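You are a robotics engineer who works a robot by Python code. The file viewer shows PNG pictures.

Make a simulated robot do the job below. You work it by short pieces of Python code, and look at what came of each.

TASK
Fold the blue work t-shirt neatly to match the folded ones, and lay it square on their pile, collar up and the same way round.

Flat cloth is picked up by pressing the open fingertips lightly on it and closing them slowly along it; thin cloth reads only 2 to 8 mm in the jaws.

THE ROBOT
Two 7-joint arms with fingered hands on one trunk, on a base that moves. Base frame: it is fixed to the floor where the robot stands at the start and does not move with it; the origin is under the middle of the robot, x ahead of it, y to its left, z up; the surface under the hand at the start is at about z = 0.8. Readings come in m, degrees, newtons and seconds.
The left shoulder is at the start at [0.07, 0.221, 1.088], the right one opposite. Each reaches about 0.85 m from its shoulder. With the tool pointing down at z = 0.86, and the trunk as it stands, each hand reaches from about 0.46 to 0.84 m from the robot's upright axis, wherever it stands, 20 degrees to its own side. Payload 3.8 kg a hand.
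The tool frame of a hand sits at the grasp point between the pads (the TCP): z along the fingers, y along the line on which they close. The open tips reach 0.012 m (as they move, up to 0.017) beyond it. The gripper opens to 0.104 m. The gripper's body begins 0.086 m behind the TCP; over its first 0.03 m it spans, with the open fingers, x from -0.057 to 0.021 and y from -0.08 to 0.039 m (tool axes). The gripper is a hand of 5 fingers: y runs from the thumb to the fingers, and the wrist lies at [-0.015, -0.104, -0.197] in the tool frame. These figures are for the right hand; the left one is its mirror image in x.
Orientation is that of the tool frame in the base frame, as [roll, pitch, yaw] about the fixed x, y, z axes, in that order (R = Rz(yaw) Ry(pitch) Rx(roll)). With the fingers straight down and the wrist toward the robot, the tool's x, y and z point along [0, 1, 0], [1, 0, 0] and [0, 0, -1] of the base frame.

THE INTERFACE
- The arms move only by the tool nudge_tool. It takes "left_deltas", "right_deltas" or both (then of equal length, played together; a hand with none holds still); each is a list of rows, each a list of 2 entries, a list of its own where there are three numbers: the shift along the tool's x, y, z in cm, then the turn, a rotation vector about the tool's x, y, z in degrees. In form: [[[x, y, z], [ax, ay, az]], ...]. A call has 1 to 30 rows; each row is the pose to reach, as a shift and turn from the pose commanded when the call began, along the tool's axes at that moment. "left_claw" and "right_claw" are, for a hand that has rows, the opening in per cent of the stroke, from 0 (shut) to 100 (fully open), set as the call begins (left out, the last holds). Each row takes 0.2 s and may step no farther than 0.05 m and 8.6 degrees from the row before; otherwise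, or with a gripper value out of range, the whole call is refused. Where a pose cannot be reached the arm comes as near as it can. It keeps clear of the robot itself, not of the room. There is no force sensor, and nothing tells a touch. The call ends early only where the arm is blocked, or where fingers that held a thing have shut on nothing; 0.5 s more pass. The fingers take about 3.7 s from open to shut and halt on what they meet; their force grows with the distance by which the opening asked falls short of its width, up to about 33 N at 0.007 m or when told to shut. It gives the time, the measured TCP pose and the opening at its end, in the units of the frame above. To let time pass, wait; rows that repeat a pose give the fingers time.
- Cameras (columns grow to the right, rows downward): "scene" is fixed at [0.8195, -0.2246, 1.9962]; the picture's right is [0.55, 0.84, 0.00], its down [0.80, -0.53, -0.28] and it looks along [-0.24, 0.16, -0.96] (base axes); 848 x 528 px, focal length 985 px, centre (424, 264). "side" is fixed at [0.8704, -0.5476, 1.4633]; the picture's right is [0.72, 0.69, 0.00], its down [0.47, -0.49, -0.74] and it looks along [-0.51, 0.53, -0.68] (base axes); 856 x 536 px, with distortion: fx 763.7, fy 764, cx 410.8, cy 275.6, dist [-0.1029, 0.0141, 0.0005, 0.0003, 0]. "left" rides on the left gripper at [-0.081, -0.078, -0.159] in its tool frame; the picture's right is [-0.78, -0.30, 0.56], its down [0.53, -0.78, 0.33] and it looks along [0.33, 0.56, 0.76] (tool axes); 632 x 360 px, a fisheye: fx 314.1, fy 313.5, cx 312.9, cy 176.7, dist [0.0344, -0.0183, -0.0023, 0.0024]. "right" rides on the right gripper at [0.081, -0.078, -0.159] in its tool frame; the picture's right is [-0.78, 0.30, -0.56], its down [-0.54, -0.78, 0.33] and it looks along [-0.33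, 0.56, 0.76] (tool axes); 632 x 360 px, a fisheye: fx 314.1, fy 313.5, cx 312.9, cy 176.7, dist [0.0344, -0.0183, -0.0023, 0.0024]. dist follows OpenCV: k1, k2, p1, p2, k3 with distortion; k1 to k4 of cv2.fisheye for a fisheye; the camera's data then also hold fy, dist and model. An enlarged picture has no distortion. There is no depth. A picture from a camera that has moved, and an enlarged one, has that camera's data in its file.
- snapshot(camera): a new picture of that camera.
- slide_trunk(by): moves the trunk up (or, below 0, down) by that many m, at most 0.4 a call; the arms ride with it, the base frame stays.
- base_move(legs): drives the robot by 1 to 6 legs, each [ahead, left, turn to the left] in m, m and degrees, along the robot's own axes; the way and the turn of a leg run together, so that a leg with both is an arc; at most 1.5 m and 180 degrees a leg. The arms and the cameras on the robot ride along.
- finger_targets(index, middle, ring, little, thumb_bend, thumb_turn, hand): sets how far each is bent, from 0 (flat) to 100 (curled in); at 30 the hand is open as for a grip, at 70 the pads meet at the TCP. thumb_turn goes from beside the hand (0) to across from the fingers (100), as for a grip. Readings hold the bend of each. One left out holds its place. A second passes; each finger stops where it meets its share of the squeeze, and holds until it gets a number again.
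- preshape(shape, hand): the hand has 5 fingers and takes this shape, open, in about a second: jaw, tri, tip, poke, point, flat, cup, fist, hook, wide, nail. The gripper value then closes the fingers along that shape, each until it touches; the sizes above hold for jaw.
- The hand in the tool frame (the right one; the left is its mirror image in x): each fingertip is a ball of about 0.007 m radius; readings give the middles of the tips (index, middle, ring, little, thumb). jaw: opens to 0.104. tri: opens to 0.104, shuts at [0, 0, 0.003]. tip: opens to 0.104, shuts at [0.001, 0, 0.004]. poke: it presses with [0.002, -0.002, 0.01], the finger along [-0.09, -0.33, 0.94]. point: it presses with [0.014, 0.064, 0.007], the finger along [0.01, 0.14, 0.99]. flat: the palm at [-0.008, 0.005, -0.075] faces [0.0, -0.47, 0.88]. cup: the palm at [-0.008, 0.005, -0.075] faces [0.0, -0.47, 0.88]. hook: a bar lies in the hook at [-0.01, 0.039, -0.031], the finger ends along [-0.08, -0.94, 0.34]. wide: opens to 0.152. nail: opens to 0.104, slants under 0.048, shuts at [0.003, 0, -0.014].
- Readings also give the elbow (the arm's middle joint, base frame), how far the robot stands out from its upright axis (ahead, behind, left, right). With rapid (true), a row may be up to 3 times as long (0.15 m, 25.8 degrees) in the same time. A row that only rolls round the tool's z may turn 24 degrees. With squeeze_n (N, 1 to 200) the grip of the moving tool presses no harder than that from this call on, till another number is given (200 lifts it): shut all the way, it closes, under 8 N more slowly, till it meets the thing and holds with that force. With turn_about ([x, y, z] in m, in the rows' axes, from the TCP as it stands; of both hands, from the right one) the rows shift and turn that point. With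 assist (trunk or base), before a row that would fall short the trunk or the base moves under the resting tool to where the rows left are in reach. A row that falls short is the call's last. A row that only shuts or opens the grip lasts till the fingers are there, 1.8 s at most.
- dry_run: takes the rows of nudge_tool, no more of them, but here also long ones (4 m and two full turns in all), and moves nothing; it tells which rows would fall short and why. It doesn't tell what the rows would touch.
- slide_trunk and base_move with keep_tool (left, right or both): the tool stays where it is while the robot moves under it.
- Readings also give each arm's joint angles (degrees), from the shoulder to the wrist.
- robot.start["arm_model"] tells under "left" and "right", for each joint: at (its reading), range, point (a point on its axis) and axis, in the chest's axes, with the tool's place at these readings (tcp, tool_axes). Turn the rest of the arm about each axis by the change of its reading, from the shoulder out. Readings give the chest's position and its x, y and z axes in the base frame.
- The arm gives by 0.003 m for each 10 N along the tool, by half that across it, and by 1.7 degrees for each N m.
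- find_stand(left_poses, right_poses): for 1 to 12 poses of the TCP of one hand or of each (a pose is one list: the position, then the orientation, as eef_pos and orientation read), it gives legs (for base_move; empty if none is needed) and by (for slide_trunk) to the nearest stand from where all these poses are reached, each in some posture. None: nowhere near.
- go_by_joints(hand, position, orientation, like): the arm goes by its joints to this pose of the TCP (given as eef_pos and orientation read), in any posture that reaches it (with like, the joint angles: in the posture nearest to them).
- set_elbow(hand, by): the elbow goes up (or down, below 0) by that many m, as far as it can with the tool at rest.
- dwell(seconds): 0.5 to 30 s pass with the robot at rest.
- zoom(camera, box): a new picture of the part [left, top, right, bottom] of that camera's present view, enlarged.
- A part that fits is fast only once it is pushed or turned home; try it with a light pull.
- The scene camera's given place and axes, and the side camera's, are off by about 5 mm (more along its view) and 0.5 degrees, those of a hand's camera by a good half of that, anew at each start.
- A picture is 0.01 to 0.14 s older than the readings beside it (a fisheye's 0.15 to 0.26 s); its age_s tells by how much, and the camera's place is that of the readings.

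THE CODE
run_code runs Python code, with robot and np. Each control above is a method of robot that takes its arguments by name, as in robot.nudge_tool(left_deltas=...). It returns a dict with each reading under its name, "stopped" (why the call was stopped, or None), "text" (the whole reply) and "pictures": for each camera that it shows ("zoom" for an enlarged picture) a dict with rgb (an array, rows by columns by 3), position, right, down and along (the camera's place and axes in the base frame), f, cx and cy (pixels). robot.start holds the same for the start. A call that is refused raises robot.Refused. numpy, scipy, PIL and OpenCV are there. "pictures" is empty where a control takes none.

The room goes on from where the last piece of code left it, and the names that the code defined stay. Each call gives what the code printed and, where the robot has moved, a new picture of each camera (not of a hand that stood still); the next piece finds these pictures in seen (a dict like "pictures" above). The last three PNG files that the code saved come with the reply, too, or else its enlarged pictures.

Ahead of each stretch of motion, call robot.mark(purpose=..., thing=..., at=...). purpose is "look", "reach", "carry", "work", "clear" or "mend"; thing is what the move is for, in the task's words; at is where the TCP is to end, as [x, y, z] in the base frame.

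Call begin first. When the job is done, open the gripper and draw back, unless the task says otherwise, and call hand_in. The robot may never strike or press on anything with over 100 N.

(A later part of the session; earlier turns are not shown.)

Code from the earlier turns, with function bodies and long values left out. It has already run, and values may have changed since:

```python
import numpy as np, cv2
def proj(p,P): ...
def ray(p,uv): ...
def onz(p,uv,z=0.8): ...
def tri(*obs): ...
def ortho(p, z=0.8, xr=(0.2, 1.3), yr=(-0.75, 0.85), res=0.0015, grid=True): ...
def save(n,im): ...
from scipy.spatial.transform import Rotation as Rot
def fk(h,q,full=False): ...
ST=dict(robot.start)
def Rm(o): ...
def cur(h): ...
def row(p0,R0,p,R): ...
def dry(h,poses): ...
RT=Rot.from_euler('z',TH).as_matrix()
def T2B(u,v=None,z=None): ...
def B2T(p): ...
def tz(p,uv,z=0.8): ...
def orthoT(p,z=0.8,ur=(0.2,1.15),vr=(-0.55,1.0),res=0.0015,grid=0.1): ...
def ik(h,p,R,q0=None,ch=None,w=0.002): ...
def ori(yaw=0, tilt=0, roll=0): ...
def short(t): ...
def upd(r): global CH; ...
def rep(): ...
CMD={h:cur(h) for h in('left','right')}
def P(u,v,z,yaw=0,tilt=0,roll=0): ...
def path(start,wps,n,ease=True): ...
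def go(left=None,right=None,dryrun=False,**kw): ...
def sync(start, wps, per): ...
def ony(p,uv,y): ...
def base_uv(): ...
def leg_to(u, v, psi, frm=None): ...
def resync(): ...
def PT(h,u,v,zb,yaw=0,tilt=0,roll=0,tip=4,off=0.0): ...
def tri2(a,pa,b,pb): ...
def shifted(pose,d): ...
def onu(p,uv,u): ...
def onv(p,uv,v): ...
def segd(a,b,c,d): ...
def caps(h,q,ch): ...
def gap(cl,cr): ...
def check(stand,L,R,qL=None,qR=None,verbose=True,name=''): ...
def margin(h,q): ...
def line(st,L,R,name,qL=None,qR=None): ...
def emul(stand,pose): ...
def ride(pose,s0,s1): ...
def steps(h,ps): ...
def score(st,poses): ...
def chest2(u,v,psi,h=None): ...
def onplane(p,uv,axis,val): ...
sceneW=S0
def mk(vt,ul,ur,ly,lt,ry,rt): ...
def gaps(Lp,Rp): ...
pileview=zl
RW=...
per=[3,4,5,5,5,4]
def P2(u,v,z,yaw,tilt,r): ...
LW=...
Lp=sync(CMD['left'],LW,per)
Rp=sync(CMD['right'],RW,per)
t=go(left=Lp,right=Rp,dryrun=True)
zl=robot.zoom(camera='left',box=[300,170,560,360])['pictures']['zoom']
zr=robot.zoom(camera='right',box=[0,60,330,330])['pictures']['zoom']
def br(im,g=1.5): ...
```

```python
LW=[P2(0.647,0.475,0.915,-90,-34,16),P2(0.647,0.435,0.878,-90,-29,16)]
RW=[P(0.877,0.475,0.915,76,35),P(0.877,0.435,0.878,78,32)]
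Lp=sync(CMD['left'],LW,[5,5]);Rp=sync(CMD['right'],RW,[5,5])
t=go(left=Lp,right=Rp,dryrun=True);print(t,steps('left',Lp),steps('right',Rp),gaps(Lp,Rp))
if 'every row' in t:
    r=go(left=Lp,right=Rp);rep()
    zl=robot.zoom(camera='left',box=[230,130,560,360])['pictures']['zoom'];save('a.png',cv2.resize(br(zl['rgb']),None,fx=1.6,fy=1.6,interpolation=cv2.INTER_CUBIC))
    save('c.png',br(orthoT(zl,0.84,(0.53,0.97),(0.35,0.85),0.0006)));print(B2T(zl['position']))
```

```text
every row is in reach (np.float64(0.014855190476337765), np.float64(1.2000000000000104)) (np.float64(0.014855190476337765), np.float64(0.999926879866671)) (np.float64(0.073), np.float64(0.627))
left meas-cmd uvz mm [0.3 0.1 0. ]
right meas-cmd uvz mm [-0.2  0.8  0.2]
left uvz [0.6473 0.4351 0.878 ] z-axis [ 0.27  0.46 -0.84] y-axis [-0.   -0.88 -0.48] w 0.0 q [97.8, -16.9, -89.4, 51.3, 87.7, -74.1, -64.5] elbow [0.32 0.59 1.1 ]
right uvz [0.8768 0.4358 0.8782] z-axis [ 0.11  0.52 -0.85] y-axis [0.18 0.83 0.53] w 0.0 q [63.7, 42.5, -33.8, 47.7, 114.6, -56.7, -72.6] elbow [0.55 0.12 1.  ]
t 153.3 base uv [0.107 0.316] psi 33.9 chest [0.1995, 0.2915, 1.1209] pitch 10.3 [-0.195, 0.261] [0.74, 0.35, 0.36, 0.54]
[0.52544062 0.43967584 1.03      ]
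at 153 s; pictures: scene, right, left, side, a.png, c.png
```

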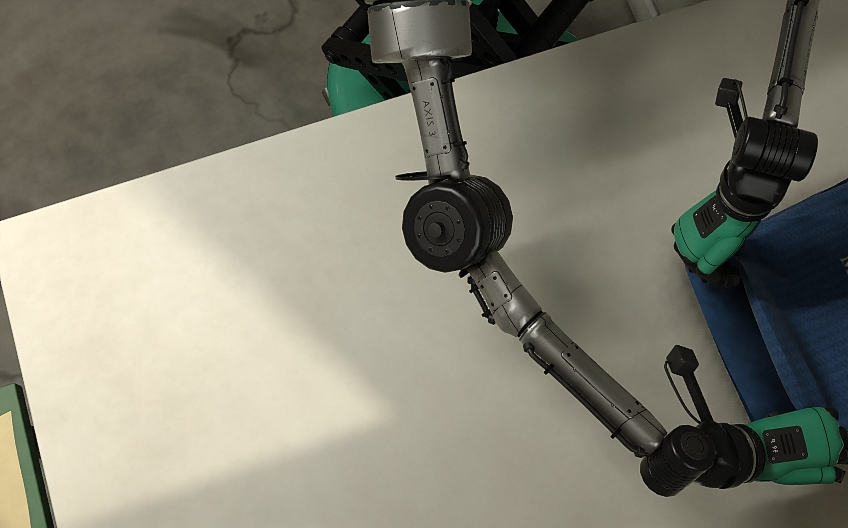

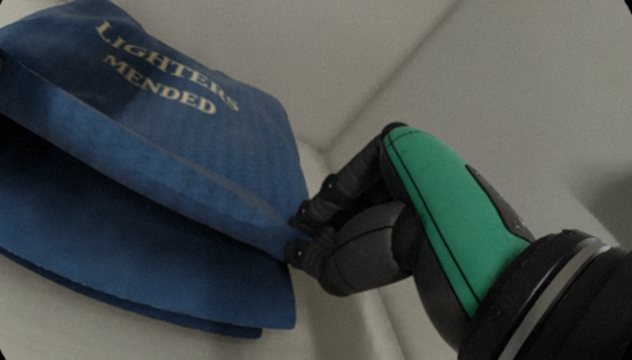

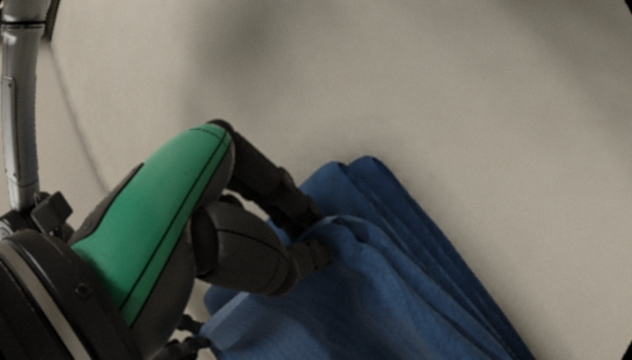

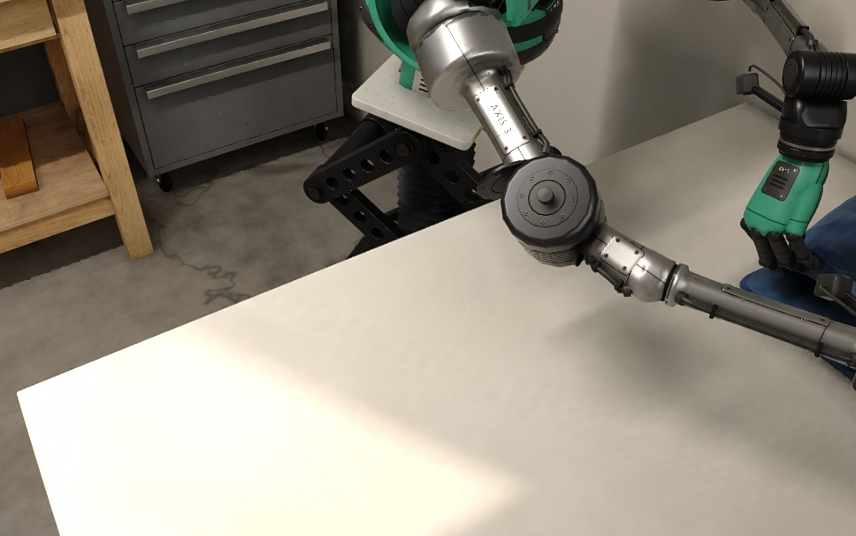

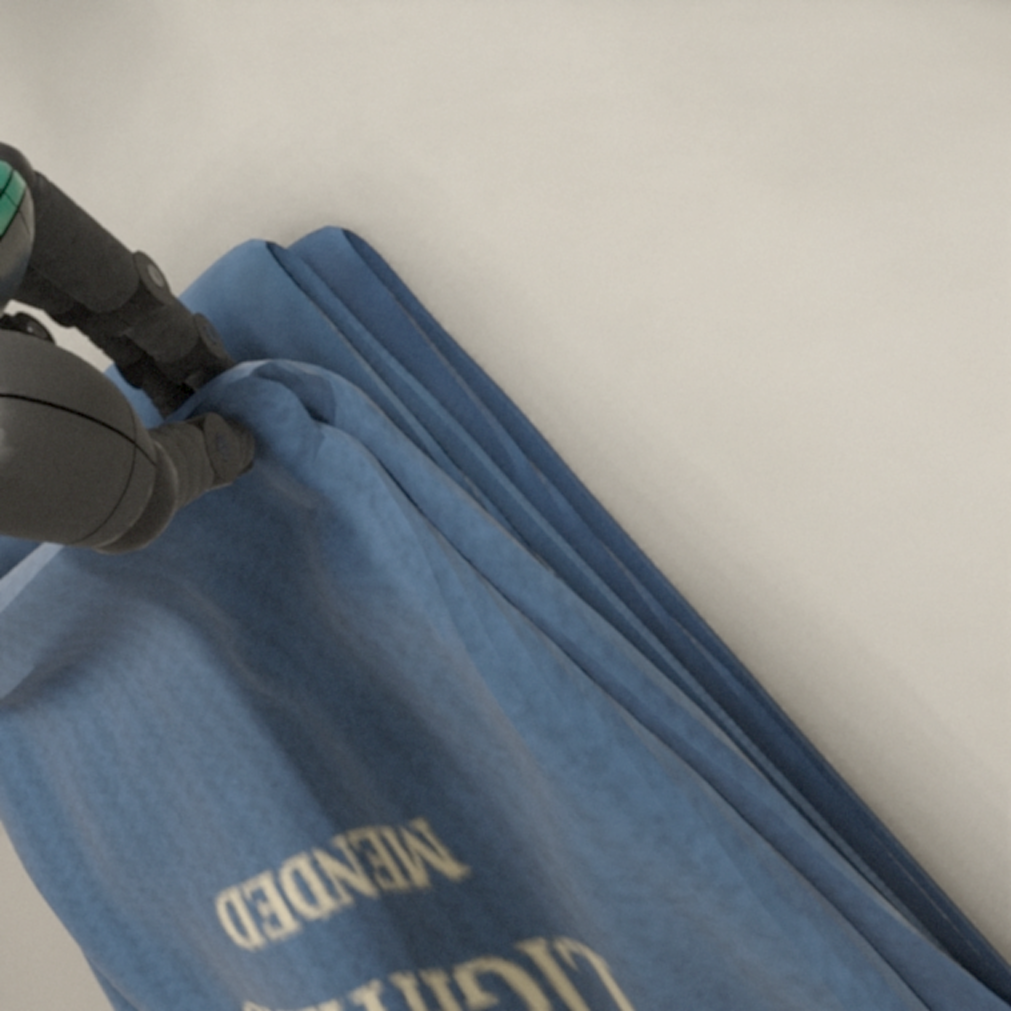

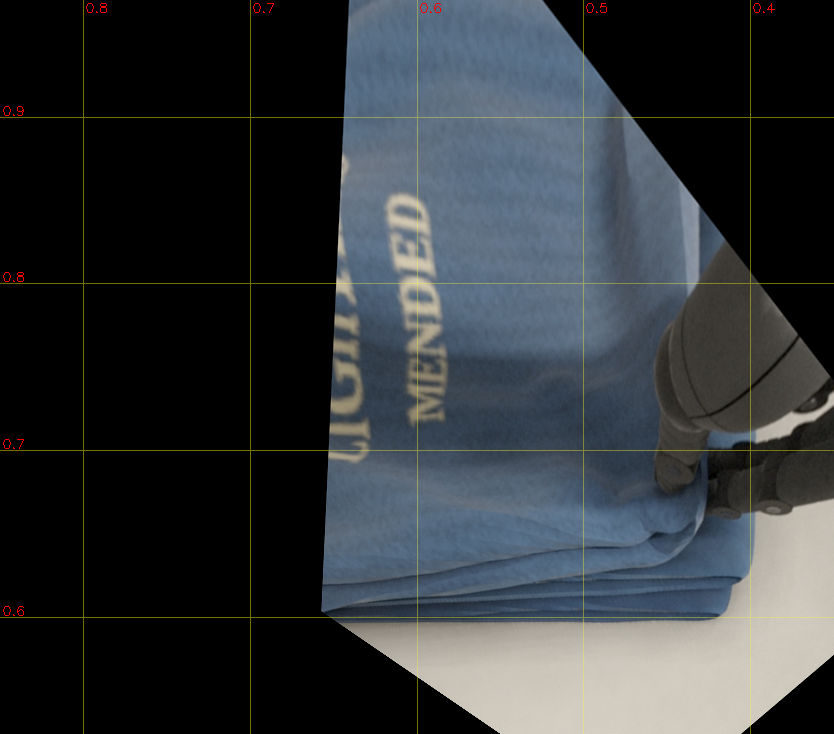

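```python
zs=robot.zoom(camera='scene',box=[660,170,848,470])['pictures']['zoom']
zr=robot.zoom(camera='right',box=[0,0,340,350])['pictures']['zoom']
save('a.png',br(orthoT(zs,0.845,(0.57,0.93),(0.35,0.62),0.0004)))
save('b.png',cv2.resize(br(zr['rgb']),None,fx=1.6,fy=1.6,interpolation=cv2.INTER_CUBIC))
save('c.png',br(orthoT(seen['right'],0.845,(0.53,0.97),(0.35,0.85),0.0006)));print(B2T(zr['position']))
for k in ST:
    if 'tip' in k: print(k,ST[k])
```

```text
[0.76784176 0.30367828 0.9728    ]
left_fingertips [[-0.0048, 0.0062, 0.0051], [0.0111, 0.0073, 0.0049], [0.0282, 0.0009, 0.0011], [0.0422, 0.0006, -0.0118], [0.0017, -0.0111, 0.0031]]
right_fingertips [[0.0059, 0.0022, 0.004], [-0.0125, 0.0015, 0.0054], [-0.028, 0.0002, 0.0009], [-0.0435, 0.0014, -0.0119], [0.0, -0.0134, 0.0036]]
at 153 s; pictures: a.png, b.png, c.png
```

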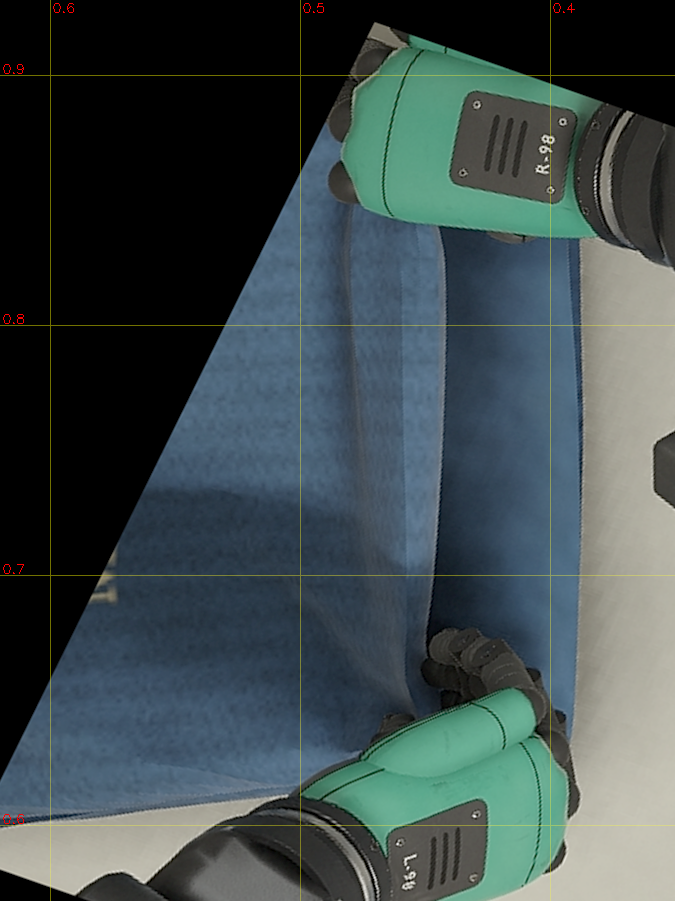

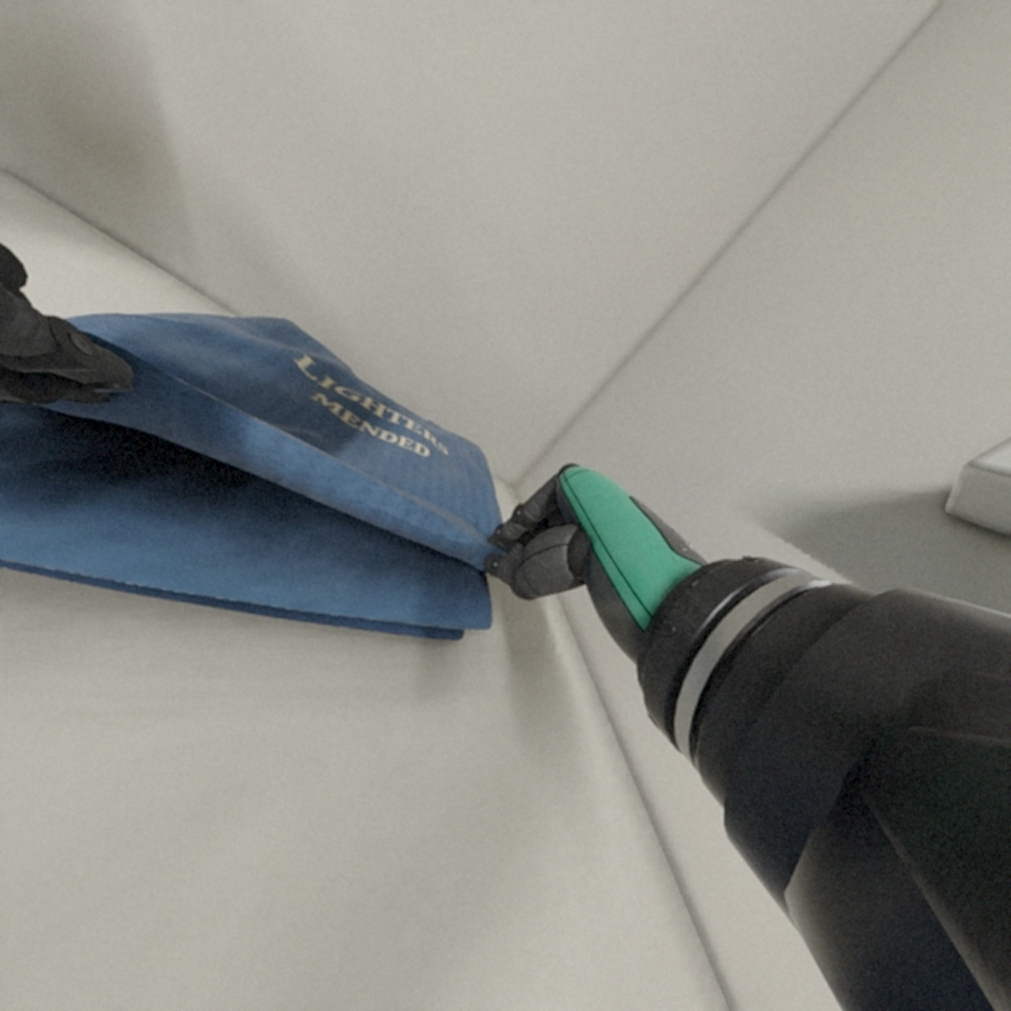

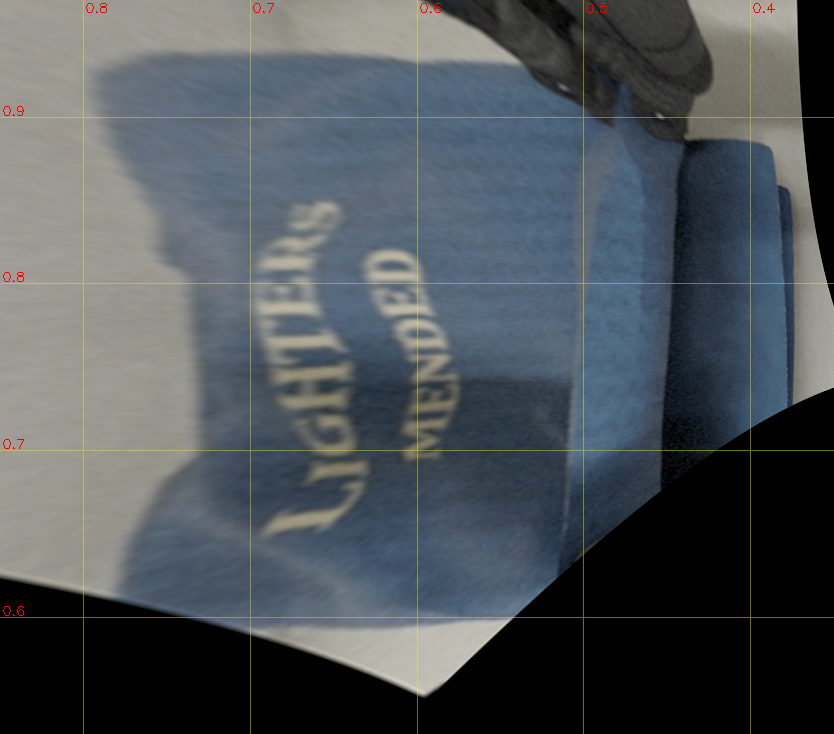

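```python
for n,a,b in[('M',(435,850),(325,403)),('D',(240,915),(420,447))]:
    x,e=tri((zl,np.array(a)/1.6),(zr,np.array(b)/1.6));print(n,B2T(x).round(3),np.round(e,4))
# pile corners from the same two cameras
print('pile top near corner',tz(zl,np.array((262,240))/1.6,0.825),tz(zl,np.array((262,240))/1.6,0.83),'low',tz(zl,np.array((338,228))/1.6,0.812))
print('pile top far corner',tz(zr,np.array((490,627))/1.6,0.825),'low',tz(zr,np.array((462,638))/1.6,0.812))
x,e=tri((zl,np.array((262,240))/1.6),(pileview,np.array((110,221))/1.5));print('top near corner',B2T(x).round(3),e)
x,e=tri((zr,np.array((490,627))/1.6),(pileview,np.array((270,592))/1.5));print('top far corner',B2T(x).round(3),e)
x,e=tri((zr,np.array((490,627))/1.6),(sceneW,(779,461)));print('top far corner',B2T(x).round(3),e)
```

```text
M [0.709 0.584 0.85 ] [0.0021 0.0021]
D [0.804 0.586 0.86 ] [0.0013 0.0013]
pile top near corner [0.631 0.401 0.825] [0.629 0.402 0.83 ] low [0.613 0.414 0.812]
pile top far corner [0.9   0.402 0.825] low [0.881 0.397 0.812]
top near corner [0.623 0.404 0.843] [0.0009251072432712397, 0.0009251072432713384]
top far corner [0.9   0.402 0.826] [0.0005449497448282883, 0.0005449497448284474]
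top far corner [0.888 0.398 0.838] [0.004561694504531419, 0.0045616945045315795]
at 153 s; pictures: none, as the robot has not moved
```

```python
LW=[P2(0.647,0.411,0.868,-90,-30,16),P2(0.647,0.402,0.853,-90,-30,16)]
RW=[P(0.877,0.411,0.868,80,33),P(0.877,0.402,0.853,80,33)]
Lp=sync(CMD['left'],LW,[3,3]);Rp=sync(CMD['right'],RW,[3,3])
t=go(left=Lp,right=Rp,dryrun=True);print(t,steps('left',Lp),steps('right',Rp),gaps(Lp,Rp))
if 'every row' in t:
    r=go(left=Lp,right=Rp);rep()
    zl=robot.zoom(camera='left',box=[230,130,560,360])['pictures']['zoom'];save('a.png',cv2.resize(br(zl['rgb']),None,fx=1.6,fy=1.6,interpolation=cv2.INTER_CUBIC))
    zr=robot.zoom(camera='right',box=[0,0,340,350])['pictures']['zoom'];save('b.png',cv2.resize(br(zr['rgb']),None,fx=1.6,fy=1.6,interpolation=cv2.INTER_CUBIC))
    zs=robot.zoom(camera='scene',box=[660,170,848,470])['pictures']['zoom'];save('c.png',br(orthoT(zs,0.84,(0.57,0.93),(0.35,0.62),0.0004)))
```

```text
every row is in reach (np.float64(0.010310846268442959), np.float64(0.3333333333333316)) (np.float64(0.010310846268442959), np.float64(0.7453484239887427)) (np.float64(0.093), np.float64(0.585))
left meas-cmd uvz mm [-0.6  1.   2.9]
right meas-cmd uvz mm [-1.2  1.5  4.7]
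left uvz [0.6464 0.403  0.8559] z-axis [ 0.28  0.48 -0.83] y-axis [ 0.   -0.86 -0.5 ] w 0.0 q [96.4, -22.8, -92.9, 46.7, 87.0, -71.6, -62.8] elbow [0.32 0.56 1.1 ]
right uvz [0.8758 0.4035 0.8577] z-axis [ 0.09  0.54 -0.83] y-axis [0.14 0.82 0.55] w 0.0 q [61.6, 42.5, -30.1, 42.1, 118.0, -62.2, -81.3] elbow [0.54 0.12 0.99]
t 155.0 base uv [0.107 0.316] psi 33.9 chest [0.198, 0.2918, 1.1211] pitch 10.2 [-0.195, 0.261] [0.73, 0.35, 0.36, 0.57]
at 156 s; pictures: scene, right, left, side, a.png, b.png, c.png
```

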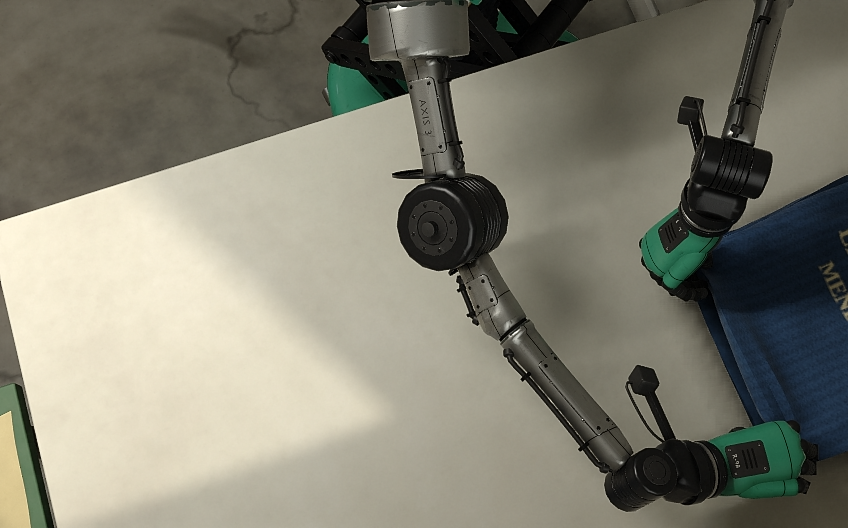

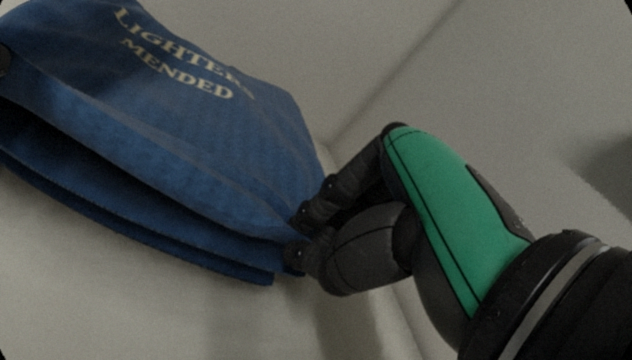

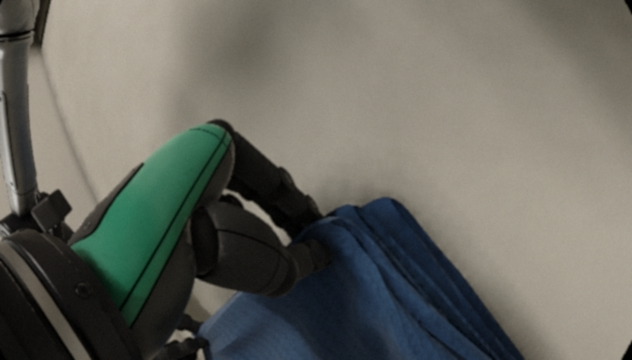

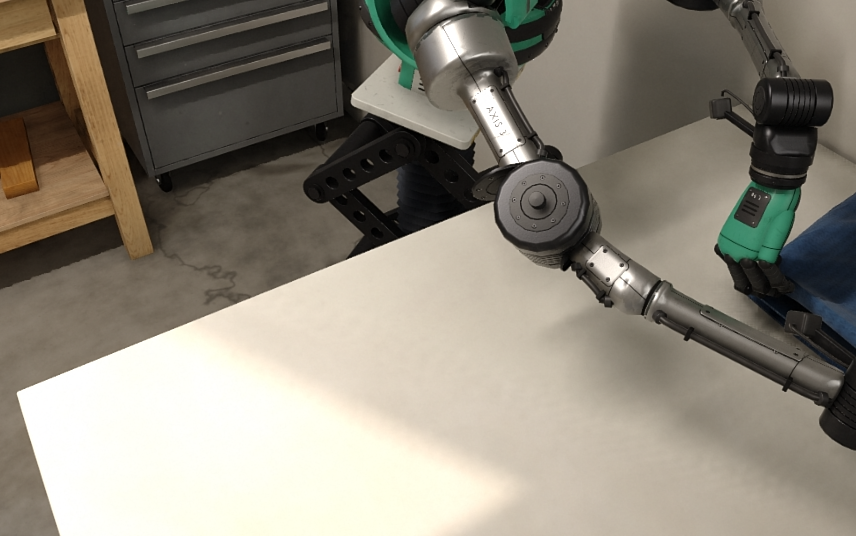

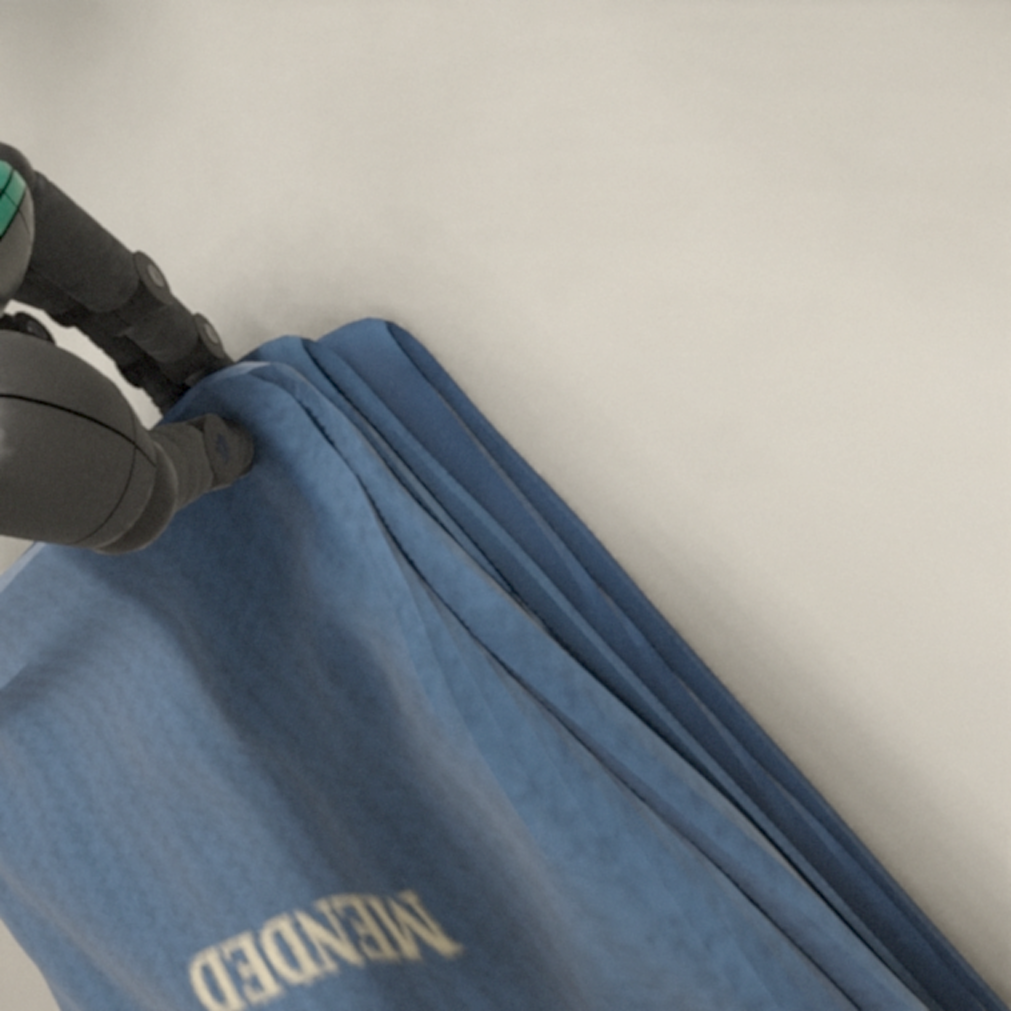

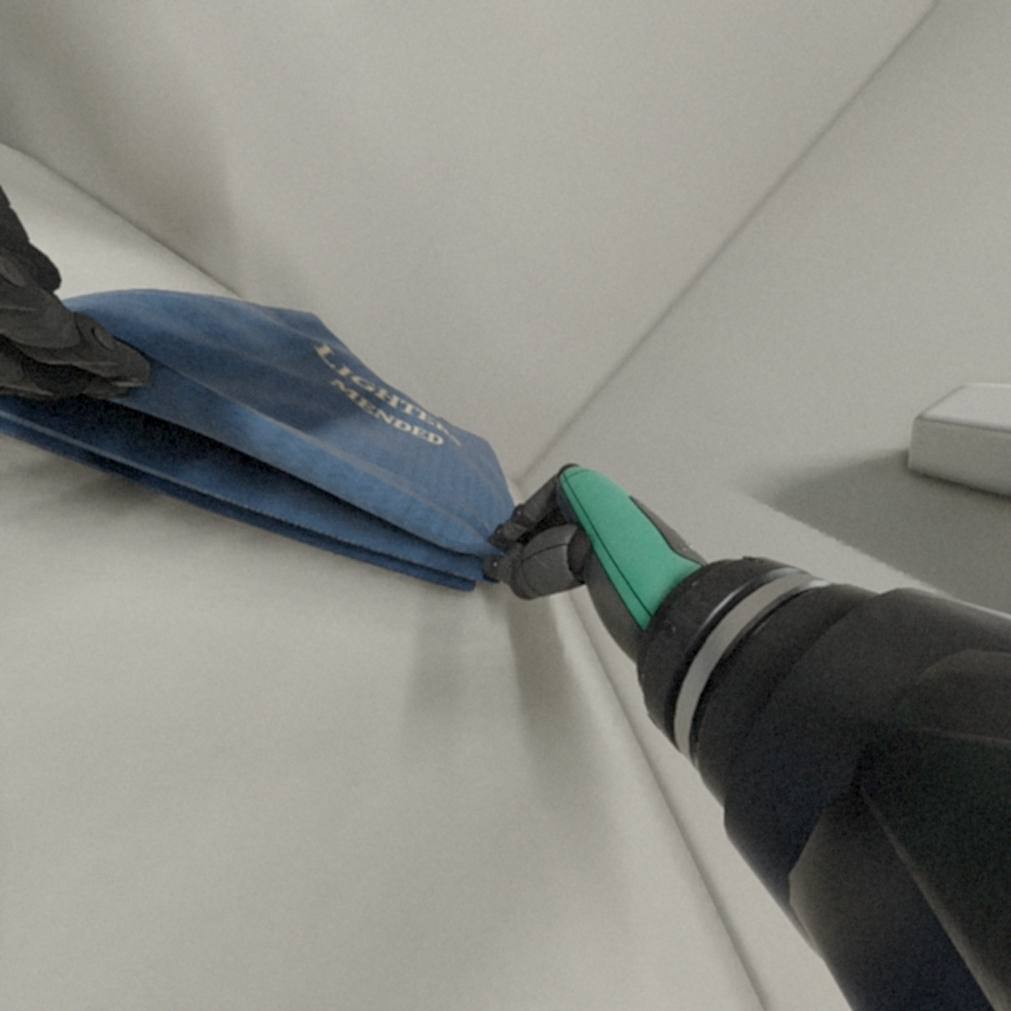

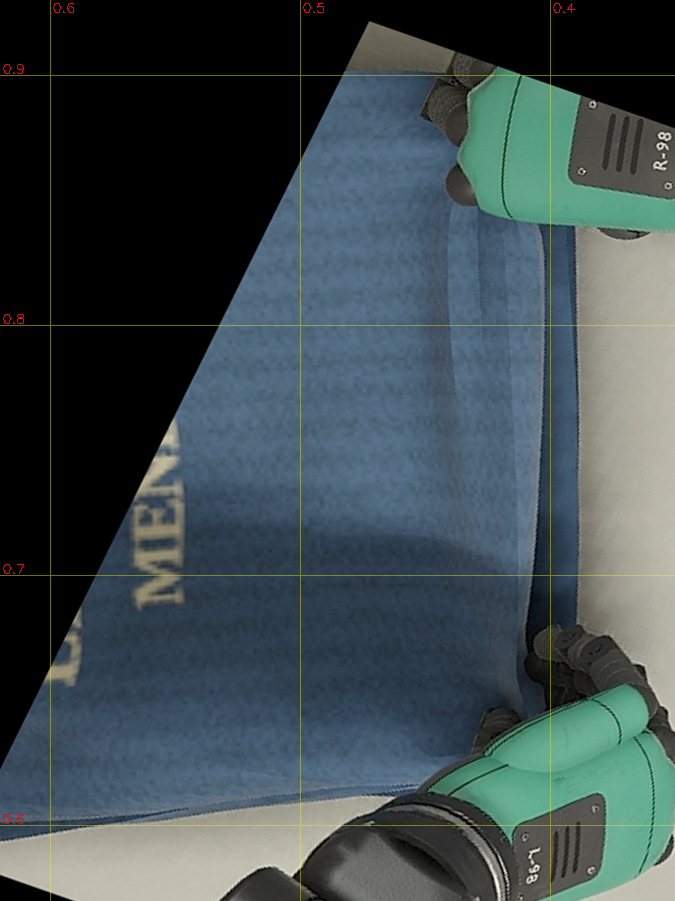

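```python
LW=[P2(0.647,0.402,0.861,-90,-30,16),P2(0.647,0.402,0.863,-90,-30,16),P2(0.636,0.392,0.91,-90,-32,18),P2(0.53,0.44,1.06,-90,-52,22)]
RW=[P(0.877,0.402,0.861,80,33),P(0.877,0.402,0.863,80,33),P(0.872,0.38,0.91,80,33),P(0.80,0.27,1.04,72,22)]
per=[1,5,3,7]
Lp=sync(CMD['left'],LW,per);Rp=sync(CMD['right'],RW,per)
t=go(left=Lp,right=Rp,dryrun=True);print(t,steps('left',Lp),steps('right',Rp),gaps(Lp,Rp))
if 'every row' in t and gaps(Lp,Rp)[0]>0.02:
    robot.mark(purpose='clear',thing='blue work t-shirt',at=[float(x) for x in LW[-1][0]])
    r=go(left=Lp,right=Rp,left_claw=45,right_claw=45);rep()
```

```text
every row is in reach (np.float64(0.035789580874534606), np.float64(2.913155219697099)) (np.float64(0.03298626864604297), np.float64(1.9420336257144943)) (np.float64(0.098), np.float64(0.627))
left meas-cmd uvz mm [-1.5  0.   0.3]
right meas-cmd uvz mm [-0.9 -0.2  1.2]
left uvz [0.5285 0.44   1.0603] z-axis [ 0.37  0.73 -0.57] y-axis [ 0.   -0.62 -0.79] w 0.0476 q [125.4, -6.9, -86.8, 86.2, 93.4, -93.6, -46.1] elbow [0.28 0.63 1.24]
right uvz [0.7991 0.2698 1.0412] z-axis [ 0.12  0.36 -0.93] y-axis [0.28 0.88 0.38] w 0.0465 q [53.5, 85.1, -28.4, 86.8, 124.8, -59.1, -45.6] elbow [ 0.48 -0.05  1.1 ]
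t 159.9 base uv [0.107 0.316] psi 33.9 chest [0.1993, 0.291, 1.121] pitch 10.3 [-0.195, 0.261] [0.61, 0.35, 0.36, 0.6]
at 160 s; pictures: scene, right, left, side
```

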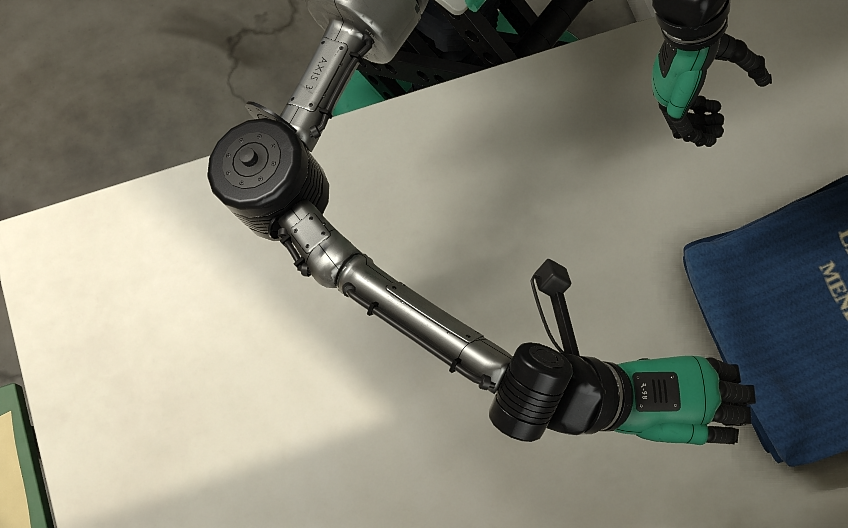

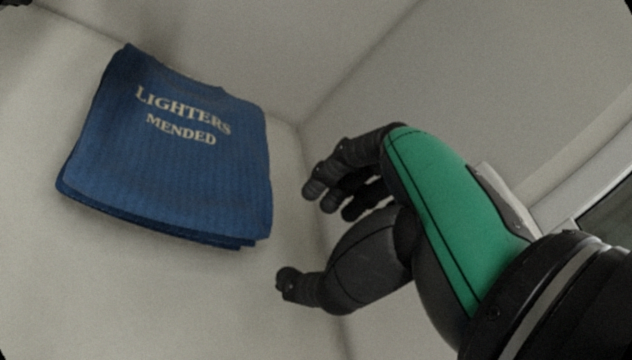

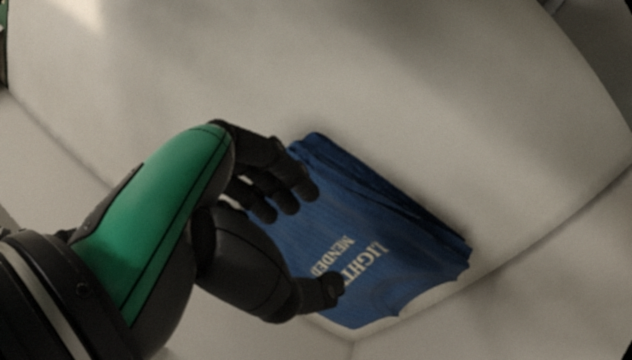

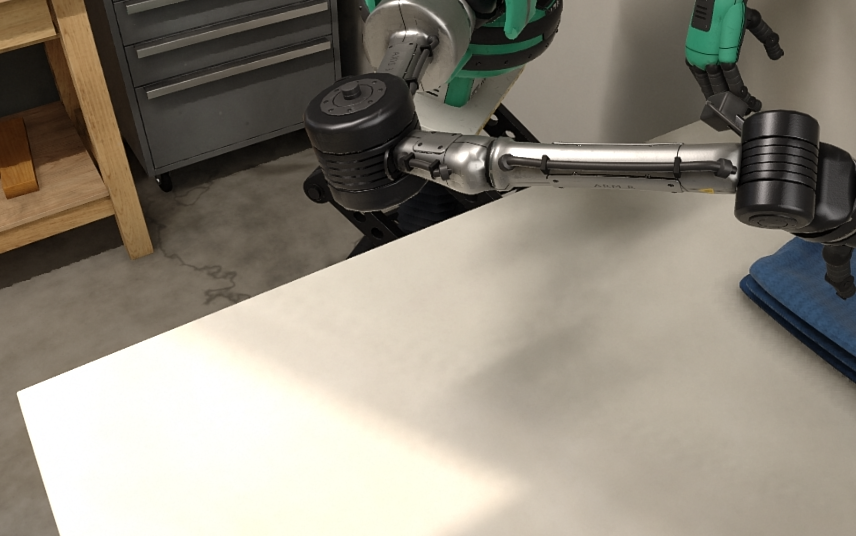

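```python
zl=robot.zoom(camera='left',box=[250,110,500,345])['pictures']['zoom']
zr=robot.zoom(camera='right',box=[40,30,290,265])['pictures']['zoom']
zs=robot.zoom(camera='scene',box=[660,170,848,475])['pictures']['zoom']
zd=robot.zoom(camera='side',box=[716,220,856,390])['pictures']['zoom']
save('a.png',cv2.resize(br(zl['rgb']),None,fx=1.6,fy=1.6,interpolation=cv2.INTER_CUBIC));save('b.png',cv2.resize(br(zr['rgb']),None,fx=1.6,fy=1.6,interpolation=cv2.INTER_CUBIC))
A=[br(orthoT(p,z,(0.55,0.95),(0.35,0.82),0.0008)) for p,z in((pileview,0.83),(zl,0.85),(zr,0.85),(zs,0.85))]
save('c.png',np.vstack([np.hstack(A[:2]),np.hstack(A[2:])]))
```

```text
at 160 s; pictures: a.png, b.png, c.png
```

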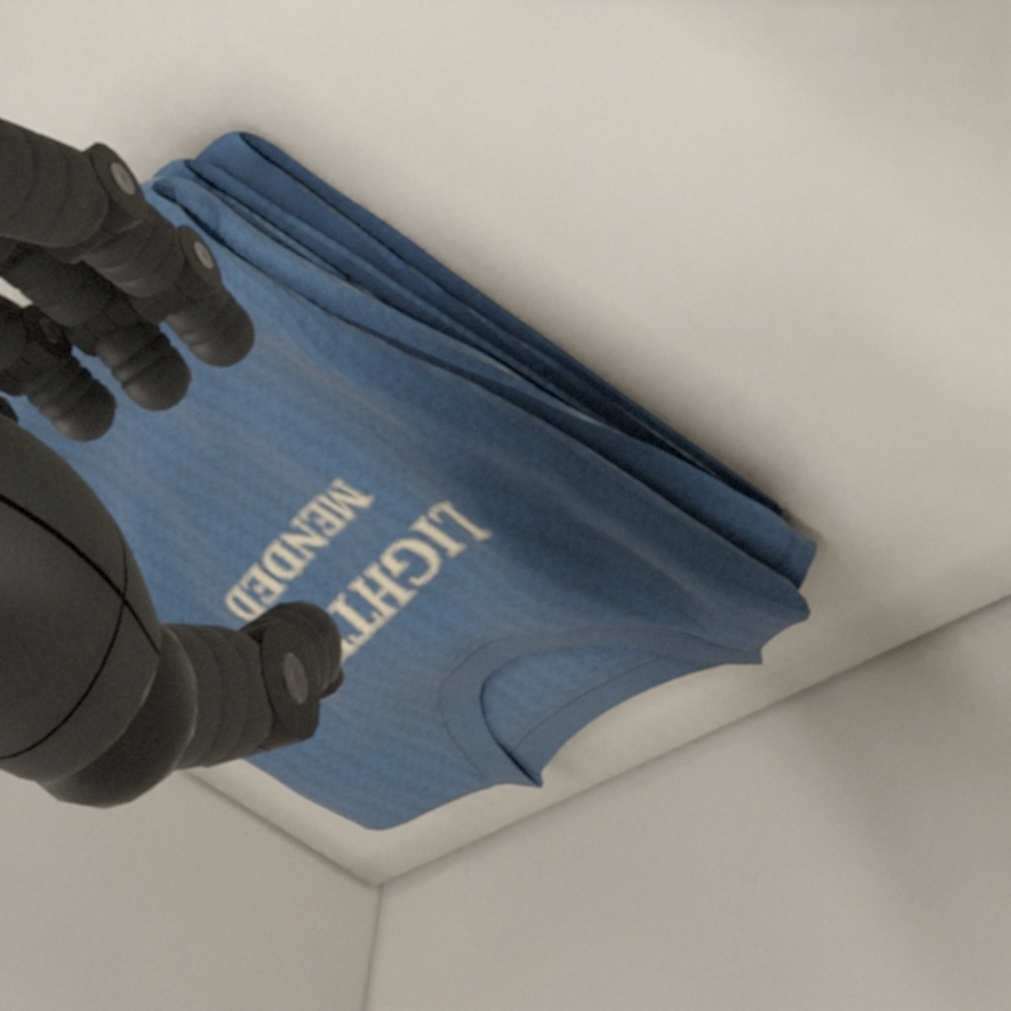

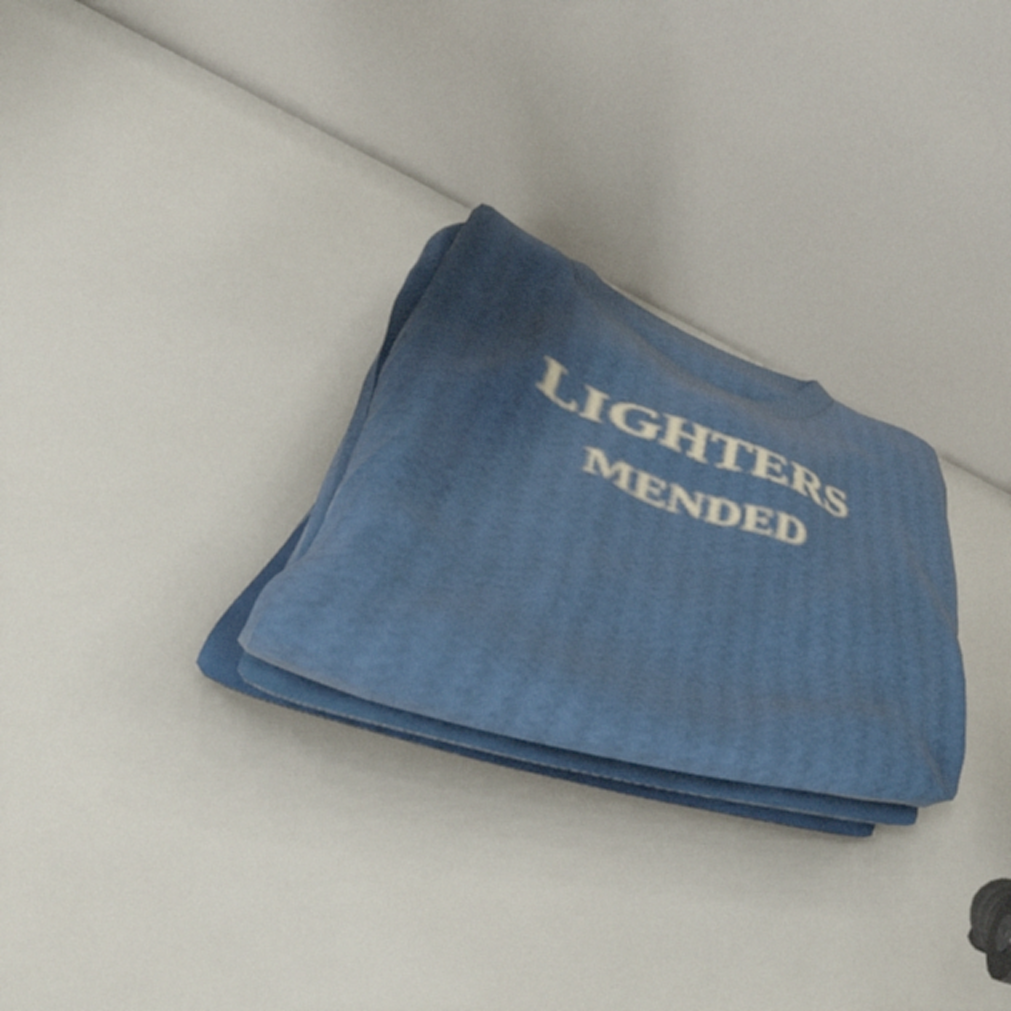

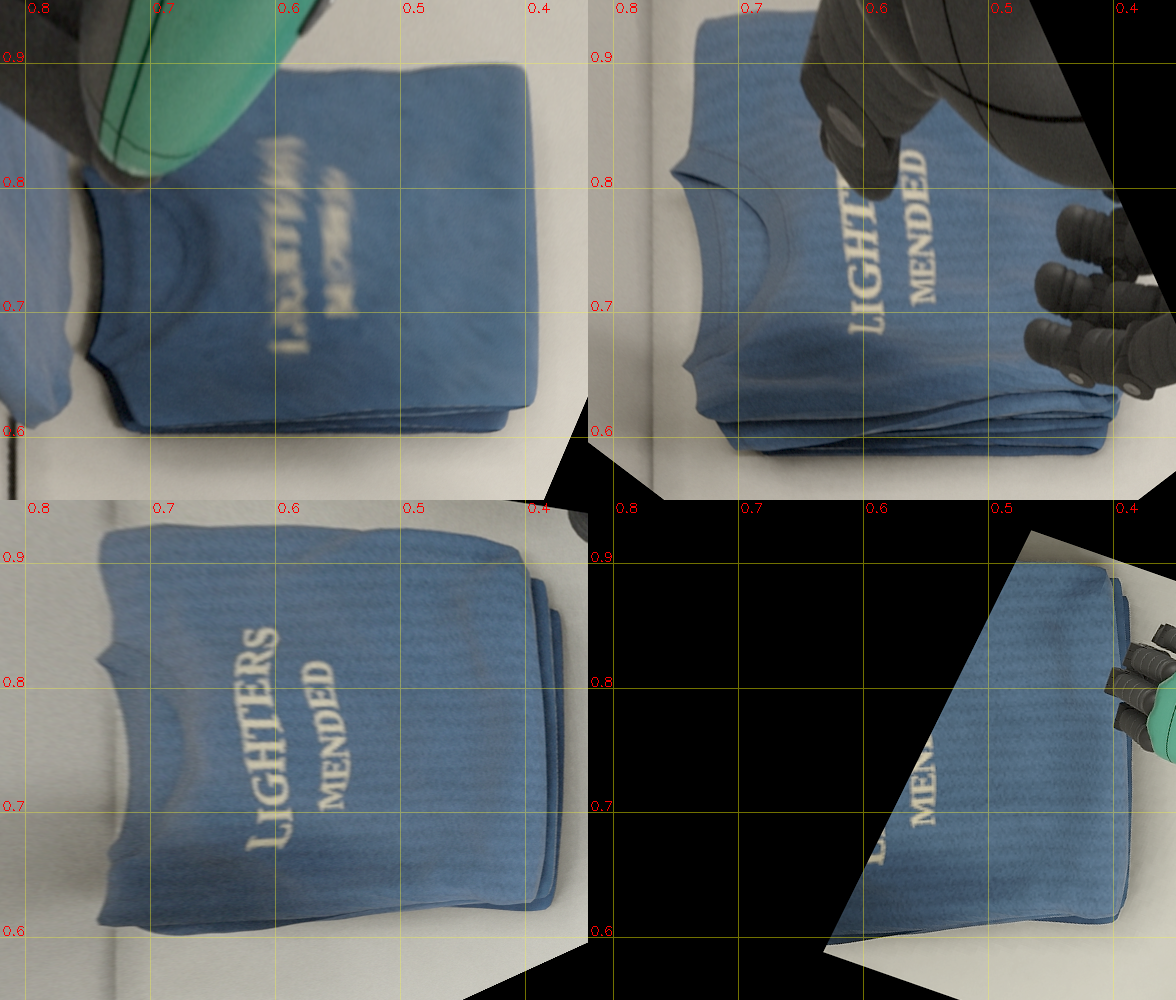

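```python
for n,a,b in[('near shoulder',(806,610),(482,206)),('far shoulder',(372,828),(935,452)),('hem near',(815,545),(437,232)),('neck far',(540,784),(812,381)),('neck near',(760,662),(583,266)),('M',(352,497),(597,463)),('D',(241,604),(792,531)),('L',(465,520),(555,385)),('fold near',(155,183),(241,640))]:
    x,e=tri((zl,np.array(a)/1.6),(zr,np.array(b)/1.6));print(n,B2T(x).round(3),np.round(e[0],4))
x,e=tri((zr,np.array((955,797))/1.6),(seen['scene'],(790,465)));print('fold far',B2T(x).round(3),e)
print('pile lower near corner now',tz(zl,np.array((240,132))/1.6,0.812),'pile top far corner now',tz(zr,np.array((915,823))/1.6,0.825))
save('a.png',br(zd['rgb']));save('b.png',br(zs['rgb']))
save('c.png',np.hstack([cv2.resize(br(p['rgb'][170:480,660:848]),None,fx=2.5,fy=2.5,interpolation=cv2.INTER_CUBIC) for p in (robot.start['pictures']['scene'],seen['scene'])]))
```

```text
near shoulder [0.614 0.721 0.859] 0.0001
far shoulder [0.921 0.722 0.856] 0.0005
hem near [0.599 0.715 0.835] 0.001
neck far [0.827 0.766 0.837] 0.0009
neck near [0.667 0.757 0.836] 0.0007
M [0.709 0.552 0.853] 0.0012
D [0.81  0.556 0.858] 0.0007
L [0.68  0.594 0.857] 0.0009
fold near [0.63  0.396 0.851] 0.0011
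fold far [0.896 0.396 0.871] [0.00454577946859348, 0.004545779468593539]
pile lower near corner now [0.612 0.414 0.812] pile top far corner now [0.903 0.404 0.825]
at 160 s; pictures: a.png, b.png, c.png
```

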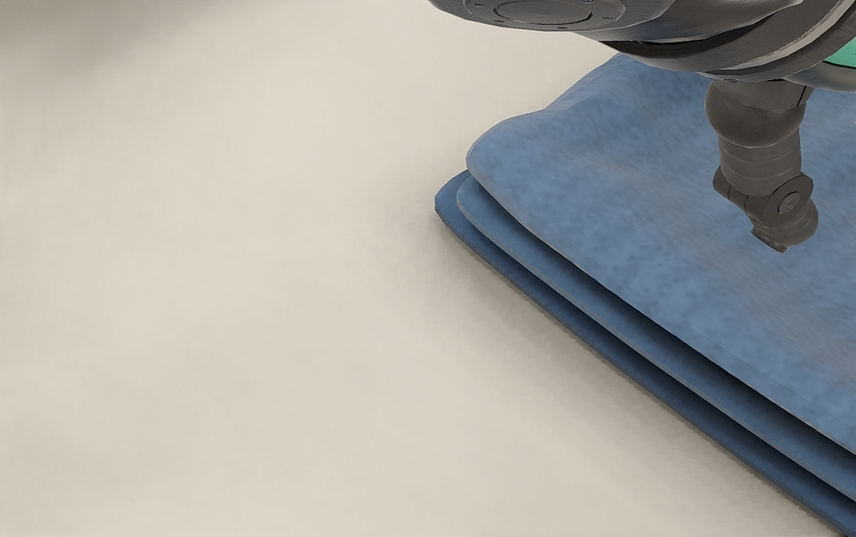

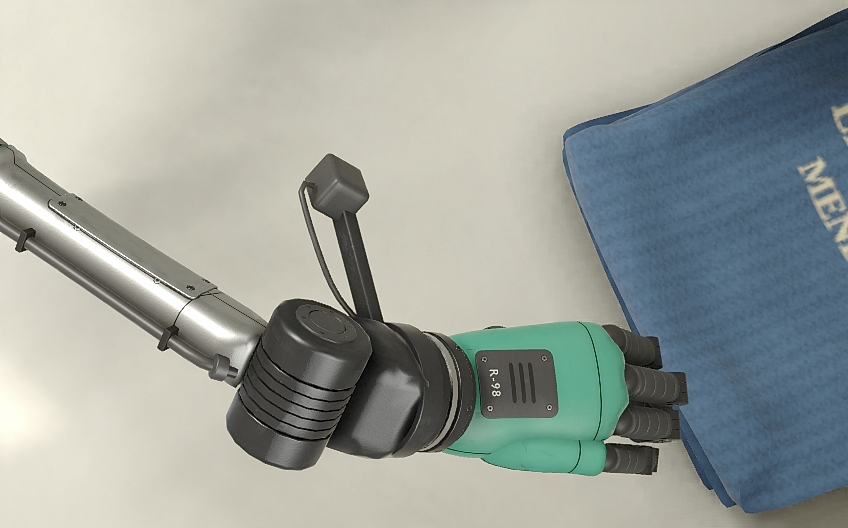

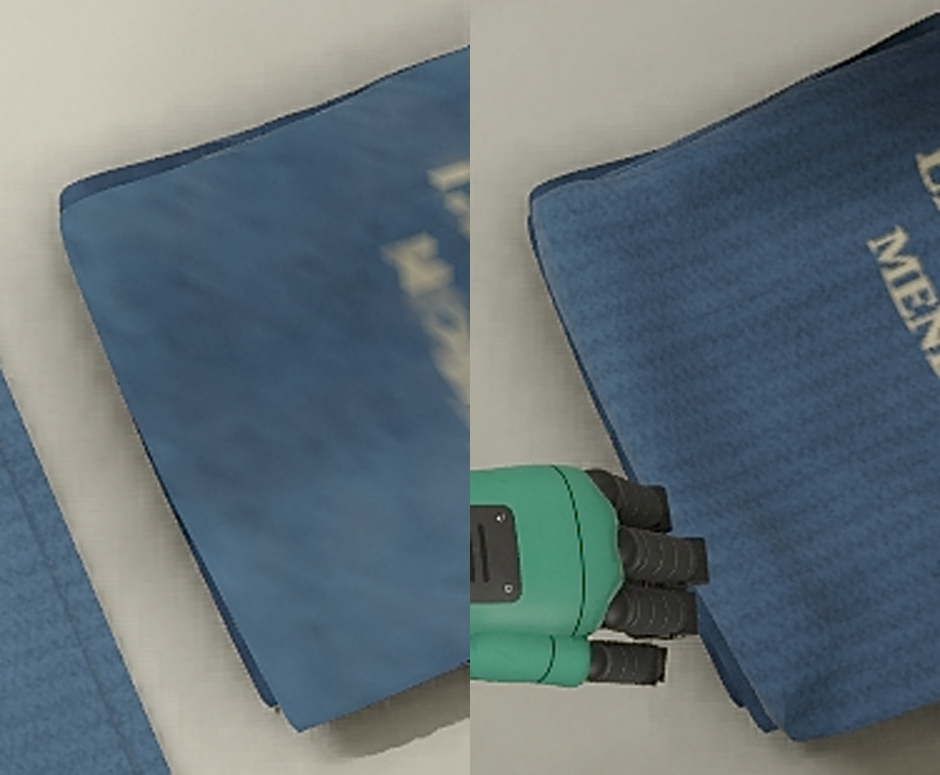

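Request:
hand_in()

```text
Handed in.
```

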